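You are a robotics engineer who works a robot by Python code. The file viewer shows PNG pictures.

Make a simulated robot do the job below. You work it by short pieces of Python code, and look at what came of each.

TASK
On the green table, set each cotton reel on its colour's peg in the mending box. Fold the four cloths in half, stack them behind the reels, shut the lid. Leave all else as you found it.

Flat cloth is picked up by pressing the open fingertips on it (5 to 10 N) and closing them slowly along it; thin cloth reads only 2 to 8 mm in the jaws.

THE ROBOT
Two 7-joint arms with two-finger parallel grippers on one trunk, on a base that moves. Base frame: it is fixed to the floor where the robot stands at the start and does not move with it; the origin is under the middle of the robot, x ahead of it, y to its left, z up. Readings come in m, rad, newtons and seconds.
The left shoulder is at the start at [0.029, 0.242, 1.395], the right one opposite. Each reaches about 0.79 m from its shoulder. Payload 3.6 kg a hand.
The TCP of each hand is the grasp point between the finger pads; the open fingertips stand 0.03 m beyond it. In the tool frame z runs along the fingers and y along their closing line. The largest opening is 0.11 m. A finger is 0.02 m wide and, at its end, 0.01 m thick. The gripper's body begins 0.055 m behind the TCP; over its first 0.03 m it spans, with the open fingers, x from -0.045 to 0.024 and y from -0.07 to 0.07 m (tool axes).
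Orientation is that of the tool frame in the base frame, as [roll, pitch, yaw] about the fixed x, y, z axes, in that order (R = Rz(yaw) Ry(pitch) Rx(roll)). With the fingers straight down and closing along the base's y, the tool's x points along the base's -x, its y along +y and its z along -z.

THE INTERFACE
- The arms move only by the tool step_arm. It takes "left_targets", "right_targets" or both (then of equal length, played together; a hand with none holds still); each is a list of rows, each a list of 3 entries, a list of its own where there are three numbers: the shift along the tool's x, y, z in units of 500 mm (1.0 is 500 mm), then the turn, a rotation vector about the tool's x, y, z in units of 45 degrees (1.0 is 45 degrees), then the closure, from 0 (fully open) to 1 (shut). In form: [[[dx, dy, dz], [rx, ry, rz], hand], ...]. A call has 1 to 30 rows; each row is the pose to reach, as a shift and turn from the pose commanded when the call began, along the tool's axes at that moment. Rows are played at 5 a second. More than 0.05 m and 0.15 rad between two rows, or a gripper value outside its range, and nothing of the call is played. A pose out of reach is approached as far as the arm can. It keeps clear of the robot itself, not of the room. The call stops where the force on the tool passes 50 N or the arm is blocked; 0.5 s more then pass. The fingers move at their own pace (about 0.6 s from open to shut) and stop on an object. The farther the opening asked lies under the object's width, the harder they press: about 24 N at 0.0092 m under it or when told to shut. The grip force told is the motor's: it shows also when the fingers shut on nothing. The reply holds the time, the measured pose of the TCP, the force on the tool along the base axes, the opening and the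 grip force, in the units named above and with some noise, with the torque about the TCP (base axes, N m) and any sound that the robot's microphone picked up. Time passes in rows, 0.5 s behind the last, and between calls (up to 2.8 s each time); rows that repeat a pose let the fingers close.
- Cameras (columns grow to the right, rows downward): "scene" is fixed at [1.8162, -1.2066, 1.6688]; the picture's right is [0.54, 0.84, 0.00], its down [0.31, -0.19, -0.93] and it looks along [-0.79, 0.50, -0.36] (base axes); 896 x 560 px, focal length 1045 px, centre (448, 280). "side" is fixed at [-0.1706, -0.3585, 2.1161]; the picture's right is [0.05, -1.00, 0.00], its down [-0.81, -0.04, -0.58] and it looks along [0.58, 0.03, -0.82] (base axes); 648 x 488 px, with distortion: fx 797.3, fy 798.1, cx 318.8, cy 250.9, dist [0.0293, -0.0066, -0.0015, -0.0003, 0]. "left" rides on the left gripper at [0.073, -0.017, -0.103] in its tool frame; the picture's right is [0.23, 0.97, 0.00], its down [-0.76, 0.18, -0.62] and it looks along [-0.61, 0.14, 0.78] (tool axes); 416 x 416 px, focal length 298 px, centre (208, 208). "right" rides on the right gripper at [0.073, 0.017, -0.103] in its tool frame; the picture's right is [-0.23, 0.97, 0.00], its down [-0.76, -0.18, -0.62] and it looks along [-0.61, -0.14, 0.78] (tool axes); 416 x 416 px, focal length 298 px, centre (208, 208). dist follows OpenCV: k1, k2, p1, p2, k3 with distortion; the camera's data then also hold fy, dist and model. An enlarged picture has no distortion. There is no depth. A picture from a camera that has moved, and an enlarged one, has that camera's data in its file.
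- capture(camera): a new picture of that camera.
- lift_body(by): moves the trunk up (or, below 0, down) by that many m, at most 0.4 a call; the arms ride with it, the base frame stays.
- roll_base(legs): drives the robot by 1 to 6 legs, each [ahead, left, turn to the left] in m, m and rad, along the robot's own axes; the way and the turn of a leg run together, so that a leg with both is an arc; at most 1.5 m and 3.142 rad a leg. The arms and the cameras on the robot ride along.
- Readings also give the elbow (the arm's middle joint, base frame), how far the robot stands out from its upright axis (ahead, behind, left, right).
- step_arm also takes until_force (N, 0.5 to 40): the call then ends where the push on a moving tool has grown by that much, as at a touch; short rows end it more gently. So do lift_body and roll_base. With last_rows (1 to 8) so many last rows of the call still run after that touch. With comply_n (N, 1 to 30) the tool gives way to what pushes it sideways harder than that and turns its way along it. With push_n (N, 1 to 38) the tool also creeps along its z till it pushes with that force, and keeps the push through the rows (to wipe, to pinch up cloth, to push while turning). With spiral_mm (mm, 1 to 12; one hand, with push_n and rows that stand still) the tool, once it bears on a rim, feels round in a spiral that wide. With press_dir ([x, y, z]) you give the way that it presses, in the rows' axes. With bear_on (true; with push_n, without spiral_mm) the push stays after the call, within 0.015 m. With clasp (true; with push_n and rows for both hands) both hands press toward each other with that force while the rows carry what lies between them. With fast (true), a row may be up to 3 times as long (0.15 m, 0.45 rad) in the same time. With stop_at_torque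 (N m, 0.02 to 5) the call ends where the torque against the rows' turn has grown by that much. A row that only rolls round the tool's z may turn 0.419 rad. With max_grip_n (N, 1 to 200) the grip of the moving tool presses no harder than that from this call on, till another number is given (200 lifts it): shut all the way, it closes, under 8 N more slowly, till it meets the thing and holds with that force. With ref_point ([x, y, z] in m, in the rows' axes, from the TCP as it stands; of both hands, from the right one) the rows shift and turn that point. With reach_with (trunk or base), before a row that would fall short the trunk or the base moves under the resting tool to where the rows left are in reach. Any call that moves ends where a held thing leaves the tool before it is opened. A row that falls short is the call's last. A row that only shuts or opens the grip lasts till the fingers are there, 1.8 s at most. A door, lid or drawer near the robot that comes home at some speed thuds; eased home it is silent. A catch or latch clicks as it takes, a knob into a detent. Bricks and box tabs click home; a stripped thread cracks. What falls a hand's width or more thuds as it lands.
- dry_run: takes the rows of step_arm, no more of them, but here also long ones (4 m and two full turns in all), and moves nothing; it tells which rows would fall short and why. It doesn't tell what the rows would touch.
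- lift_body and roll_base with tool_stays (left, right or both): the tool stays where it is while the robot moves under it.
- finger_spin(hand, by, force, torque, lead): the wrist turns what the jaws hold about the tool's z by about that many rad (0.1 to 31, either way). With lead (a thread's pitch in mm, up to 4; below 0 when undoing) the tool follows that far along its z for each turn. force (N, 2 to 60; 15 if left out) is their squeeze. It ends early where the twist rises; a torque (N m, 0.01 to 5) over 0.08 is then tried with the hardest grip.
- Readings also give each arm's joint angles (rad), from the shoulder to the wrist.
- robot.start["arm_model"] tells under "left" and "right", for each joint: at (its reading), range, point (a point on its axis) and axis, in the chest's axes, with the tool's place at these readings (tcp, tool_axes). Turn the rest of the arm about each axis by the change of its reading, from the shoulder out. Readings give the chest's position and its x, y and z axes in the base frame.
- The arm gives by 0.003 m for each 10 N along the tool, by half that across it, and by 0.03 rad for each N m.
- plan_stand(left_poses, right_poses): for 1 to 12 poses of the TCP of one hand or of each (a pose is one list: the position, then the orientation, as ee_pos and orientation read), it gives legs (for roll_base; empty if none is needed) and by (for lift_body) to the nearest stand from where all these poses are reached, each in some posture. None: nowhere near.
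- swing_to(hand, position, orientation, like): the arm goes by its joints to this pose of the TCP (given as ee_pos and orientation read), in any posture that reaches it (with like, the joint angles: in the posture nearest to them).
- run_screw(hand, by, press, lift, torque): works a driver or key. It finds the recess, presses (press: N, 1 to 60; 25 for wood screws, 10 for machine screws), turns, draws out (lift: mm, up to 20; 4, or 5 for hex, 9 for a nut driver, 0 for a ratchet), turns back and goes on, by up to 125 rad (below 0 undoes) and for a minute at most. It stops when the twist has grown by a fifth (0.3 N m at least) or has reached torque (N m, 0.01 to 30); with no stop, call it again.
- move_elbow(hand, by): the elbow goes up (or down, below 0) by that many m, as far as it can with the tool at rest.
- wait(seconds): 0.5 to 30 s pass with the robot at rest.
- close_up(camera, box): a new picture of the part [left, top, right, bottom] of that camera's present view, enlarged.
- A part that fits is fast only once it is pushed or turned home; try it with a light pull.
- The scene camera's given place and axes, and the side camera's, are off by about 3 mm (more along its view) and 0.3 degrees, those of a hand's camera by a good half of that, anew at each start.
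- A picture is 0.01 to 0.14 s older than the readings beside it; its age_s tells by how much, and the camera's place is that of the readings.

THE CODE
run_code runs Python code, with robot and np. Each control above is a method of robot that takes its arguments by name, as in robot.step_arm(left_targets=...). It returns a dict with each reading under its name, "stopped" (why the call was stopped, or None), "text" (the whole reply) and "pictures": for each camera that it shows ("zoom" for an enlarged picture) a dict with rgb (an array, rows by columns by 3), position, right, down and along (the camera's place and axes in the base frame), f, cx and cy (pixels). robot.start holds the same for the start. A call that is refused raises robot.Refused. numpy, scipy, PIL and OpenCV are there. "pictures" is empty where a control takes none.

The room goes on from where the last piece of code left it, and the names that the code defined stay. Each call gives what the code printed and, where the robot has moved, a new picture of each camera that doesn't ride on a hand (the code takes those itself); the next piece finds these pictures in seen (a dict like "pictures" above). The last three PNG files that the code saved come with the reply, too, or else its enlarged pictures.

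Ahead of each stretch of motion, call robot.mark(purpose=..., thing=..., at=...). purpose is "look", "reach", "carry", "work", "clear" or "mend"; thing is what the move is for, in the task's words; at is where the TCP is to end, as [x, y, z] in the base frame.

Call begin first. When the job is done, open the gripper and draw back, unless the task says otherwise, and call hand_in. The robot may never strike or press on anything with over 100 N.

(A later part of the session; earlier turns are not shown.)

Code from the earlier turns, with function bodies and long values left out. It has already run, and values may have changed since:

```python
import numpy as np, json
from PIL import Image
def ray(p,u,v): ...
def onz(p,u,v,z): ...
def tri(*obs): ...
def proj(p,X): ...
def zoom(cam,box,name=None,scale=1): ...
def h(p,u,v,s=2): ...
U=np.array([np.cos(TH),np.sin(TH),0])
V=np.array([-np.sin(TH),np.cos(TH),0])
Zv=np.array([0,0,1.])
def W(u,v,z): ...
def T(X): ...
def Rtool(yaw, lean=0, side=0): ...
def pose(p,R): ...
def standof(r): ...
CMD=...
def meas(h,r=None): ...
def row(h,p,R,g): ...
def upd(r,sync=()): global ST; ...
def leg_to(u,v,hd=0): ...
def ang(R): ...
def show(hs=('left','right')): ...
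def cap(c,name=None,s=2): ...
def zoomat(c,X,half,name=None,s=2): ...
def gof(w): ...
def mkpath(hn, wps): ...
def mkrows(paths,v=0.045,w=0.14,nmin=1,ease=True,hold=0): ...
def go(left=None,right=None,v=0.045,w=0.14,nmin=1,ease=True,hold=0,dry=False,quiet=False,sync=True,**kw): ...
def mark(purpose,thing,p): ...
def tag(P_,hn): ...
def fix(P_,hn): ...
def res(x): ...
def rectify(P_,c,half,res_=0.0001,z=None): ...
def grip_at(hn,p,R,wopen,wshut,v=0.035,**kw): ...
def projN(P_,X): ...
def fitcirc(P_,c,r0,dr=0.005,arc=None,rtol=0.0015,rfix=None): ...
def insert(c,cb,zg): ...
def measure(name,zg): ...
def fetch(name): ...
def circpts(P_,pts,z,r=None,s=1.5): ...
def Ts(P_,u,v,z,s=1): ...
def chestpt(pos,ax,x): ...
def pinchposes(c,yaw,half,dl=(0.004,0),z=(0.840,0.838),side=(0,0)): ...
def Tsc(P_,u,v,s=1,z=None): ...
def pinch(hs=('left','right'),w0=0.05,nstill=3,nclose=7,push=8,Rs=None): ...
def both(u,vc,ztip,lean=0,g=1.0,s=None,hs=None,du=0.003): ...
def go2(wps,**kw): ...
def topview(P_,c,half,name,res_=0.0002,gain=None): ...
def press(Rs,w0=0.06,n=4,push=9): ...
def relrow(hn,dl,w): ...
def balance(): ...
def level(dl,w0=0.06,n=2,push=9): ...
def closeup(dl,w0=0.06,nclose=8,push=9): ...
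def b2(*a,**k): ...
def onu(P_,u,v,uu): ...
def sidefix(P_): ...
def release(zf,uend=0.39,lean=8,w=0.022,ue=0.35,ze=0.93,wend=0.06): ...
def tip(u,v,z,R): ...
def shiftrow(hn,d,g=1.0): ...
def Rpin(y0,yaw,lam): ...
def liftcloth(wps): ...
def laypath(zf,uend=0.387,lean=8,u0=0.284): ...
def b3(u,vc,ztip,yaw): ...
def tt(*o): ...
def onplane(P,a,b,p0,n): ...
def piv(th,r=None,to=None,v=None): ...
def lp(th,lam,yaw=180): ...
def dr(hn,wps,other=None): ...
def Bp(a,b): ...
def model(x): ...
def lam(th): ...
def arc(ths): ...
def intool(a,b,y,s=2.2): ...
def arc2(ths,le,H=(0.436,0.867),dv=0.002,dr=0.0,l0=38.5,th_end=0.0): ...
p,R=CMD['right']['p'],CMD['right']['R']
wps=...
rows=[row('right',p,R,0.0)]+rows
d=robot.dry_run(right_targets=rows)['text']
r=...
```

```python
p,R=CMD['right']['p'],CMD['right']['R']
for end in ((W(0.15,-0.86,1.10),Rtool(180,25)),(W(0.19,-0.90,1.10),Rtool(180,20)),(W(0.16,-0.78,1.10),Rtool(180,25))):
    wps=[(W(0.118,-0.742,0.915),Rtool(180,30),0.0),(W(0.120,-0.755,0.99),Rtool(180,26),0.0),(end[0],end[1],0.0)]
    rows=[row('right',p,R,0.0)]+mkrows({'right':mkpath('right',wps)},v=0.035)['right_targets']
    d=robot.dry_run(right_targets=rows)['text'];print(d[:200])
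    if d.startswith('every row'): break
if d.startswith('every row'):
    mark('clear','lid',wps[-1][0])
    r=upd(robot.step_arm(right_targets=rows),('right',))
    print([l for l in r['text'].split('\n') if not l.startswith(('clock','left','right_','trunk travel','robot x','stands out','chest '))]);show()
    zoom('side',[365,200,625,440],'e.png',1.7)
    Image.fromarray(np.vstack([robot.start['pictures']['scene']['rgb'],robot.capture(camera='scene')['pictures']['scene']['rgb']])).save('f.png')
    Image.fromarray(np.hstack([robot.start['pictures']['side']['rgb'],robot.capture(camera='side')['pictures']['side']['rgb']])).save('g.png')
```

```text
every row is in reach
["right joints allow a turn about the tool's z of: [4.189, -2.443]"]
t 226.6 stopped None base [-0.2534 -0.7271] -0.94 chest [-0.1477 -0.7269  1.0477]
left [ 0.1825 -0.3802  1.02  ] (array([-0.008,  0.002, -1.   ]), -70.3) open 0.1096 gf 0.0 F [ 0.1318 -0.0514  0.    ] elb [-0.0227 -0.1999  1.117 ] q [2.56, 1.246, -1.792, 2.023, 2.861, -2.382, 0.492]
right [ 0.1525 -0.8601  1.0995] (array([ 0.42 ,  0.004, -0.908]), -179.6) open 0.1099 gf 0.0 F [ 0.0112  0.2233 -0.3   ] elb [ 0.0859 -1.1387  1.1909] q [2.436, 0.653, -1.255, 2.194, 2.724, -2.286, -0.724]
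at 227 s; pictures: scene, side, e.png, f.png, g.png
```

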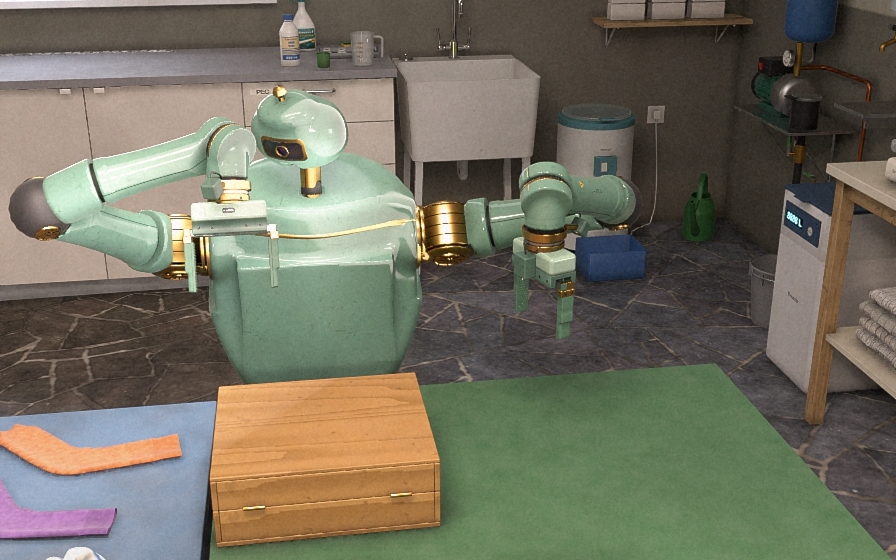

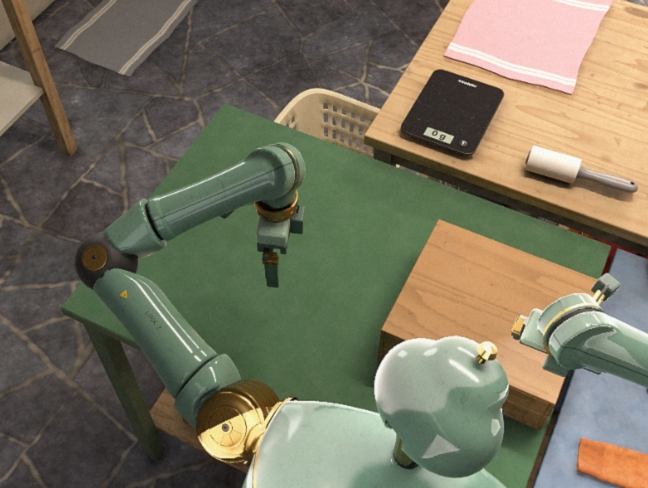

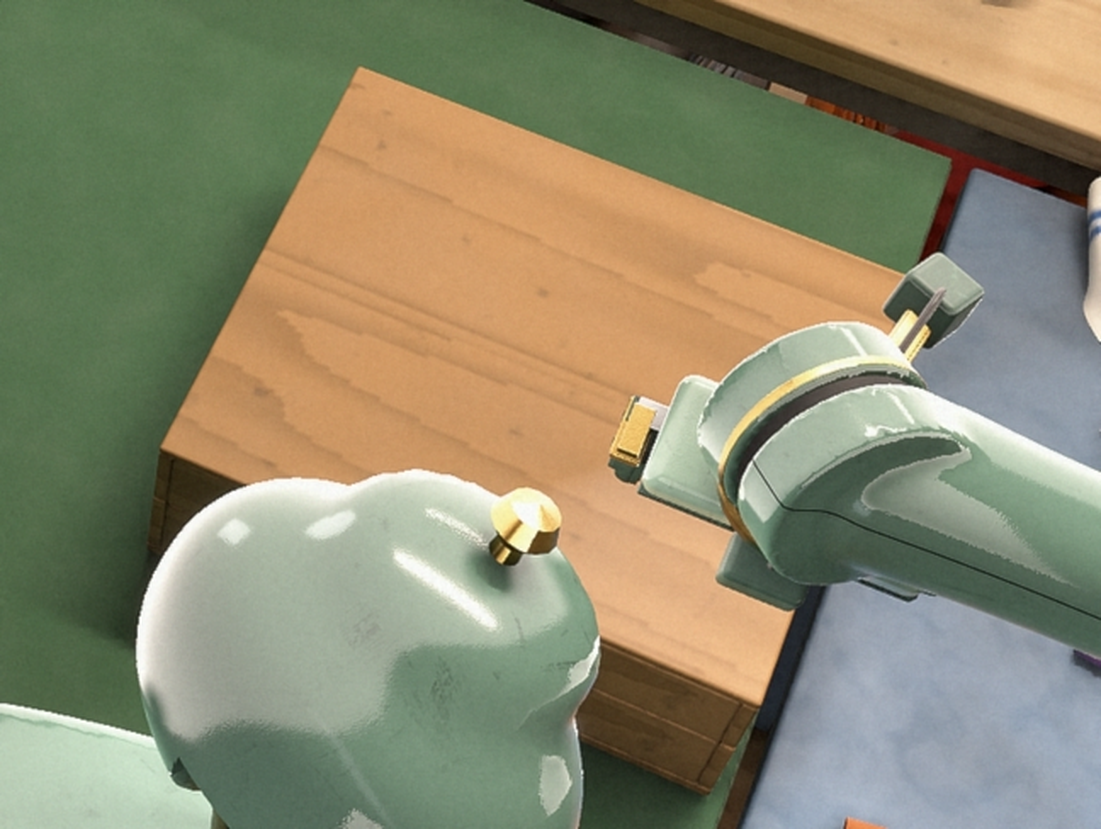

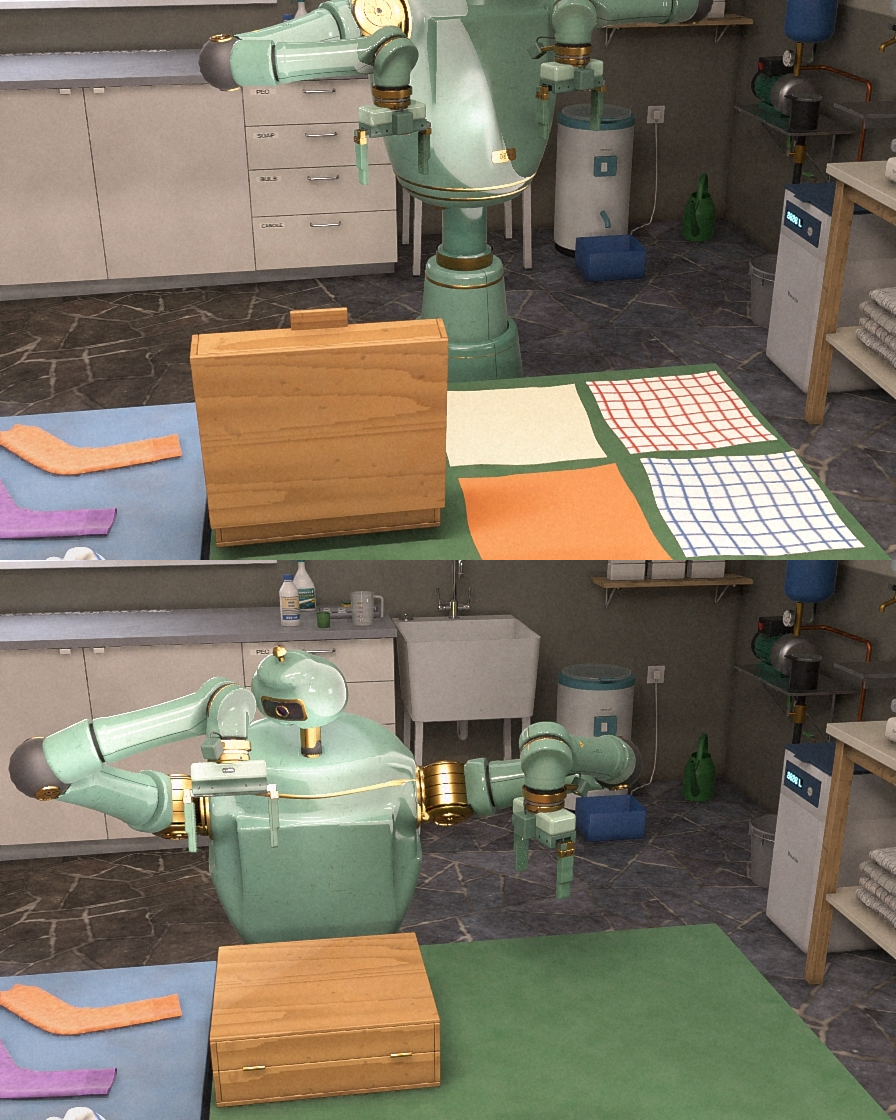

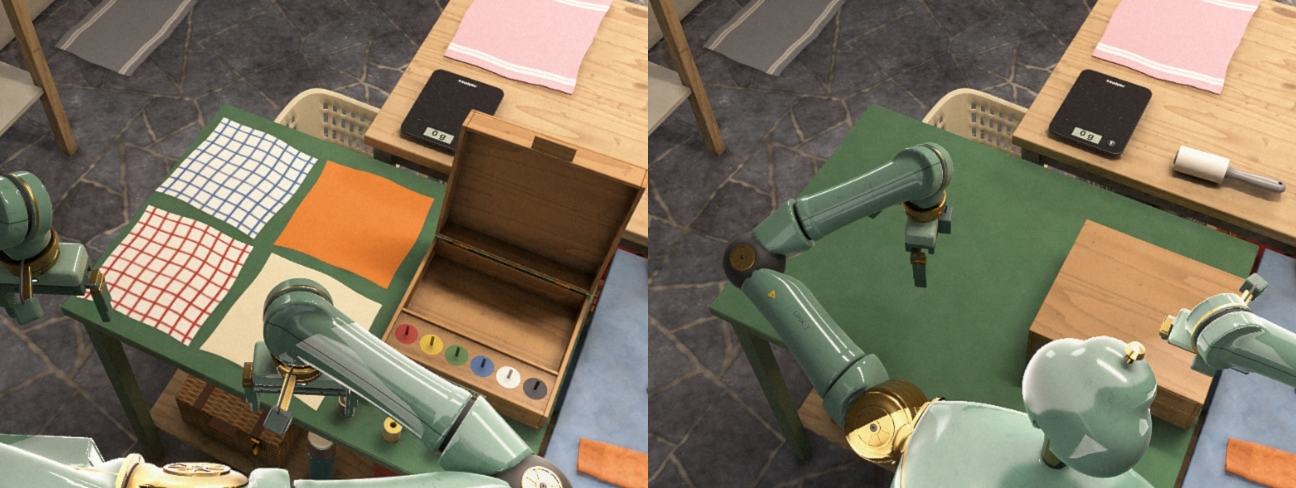

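Request:
hand_in()

```text
Handed in.
```

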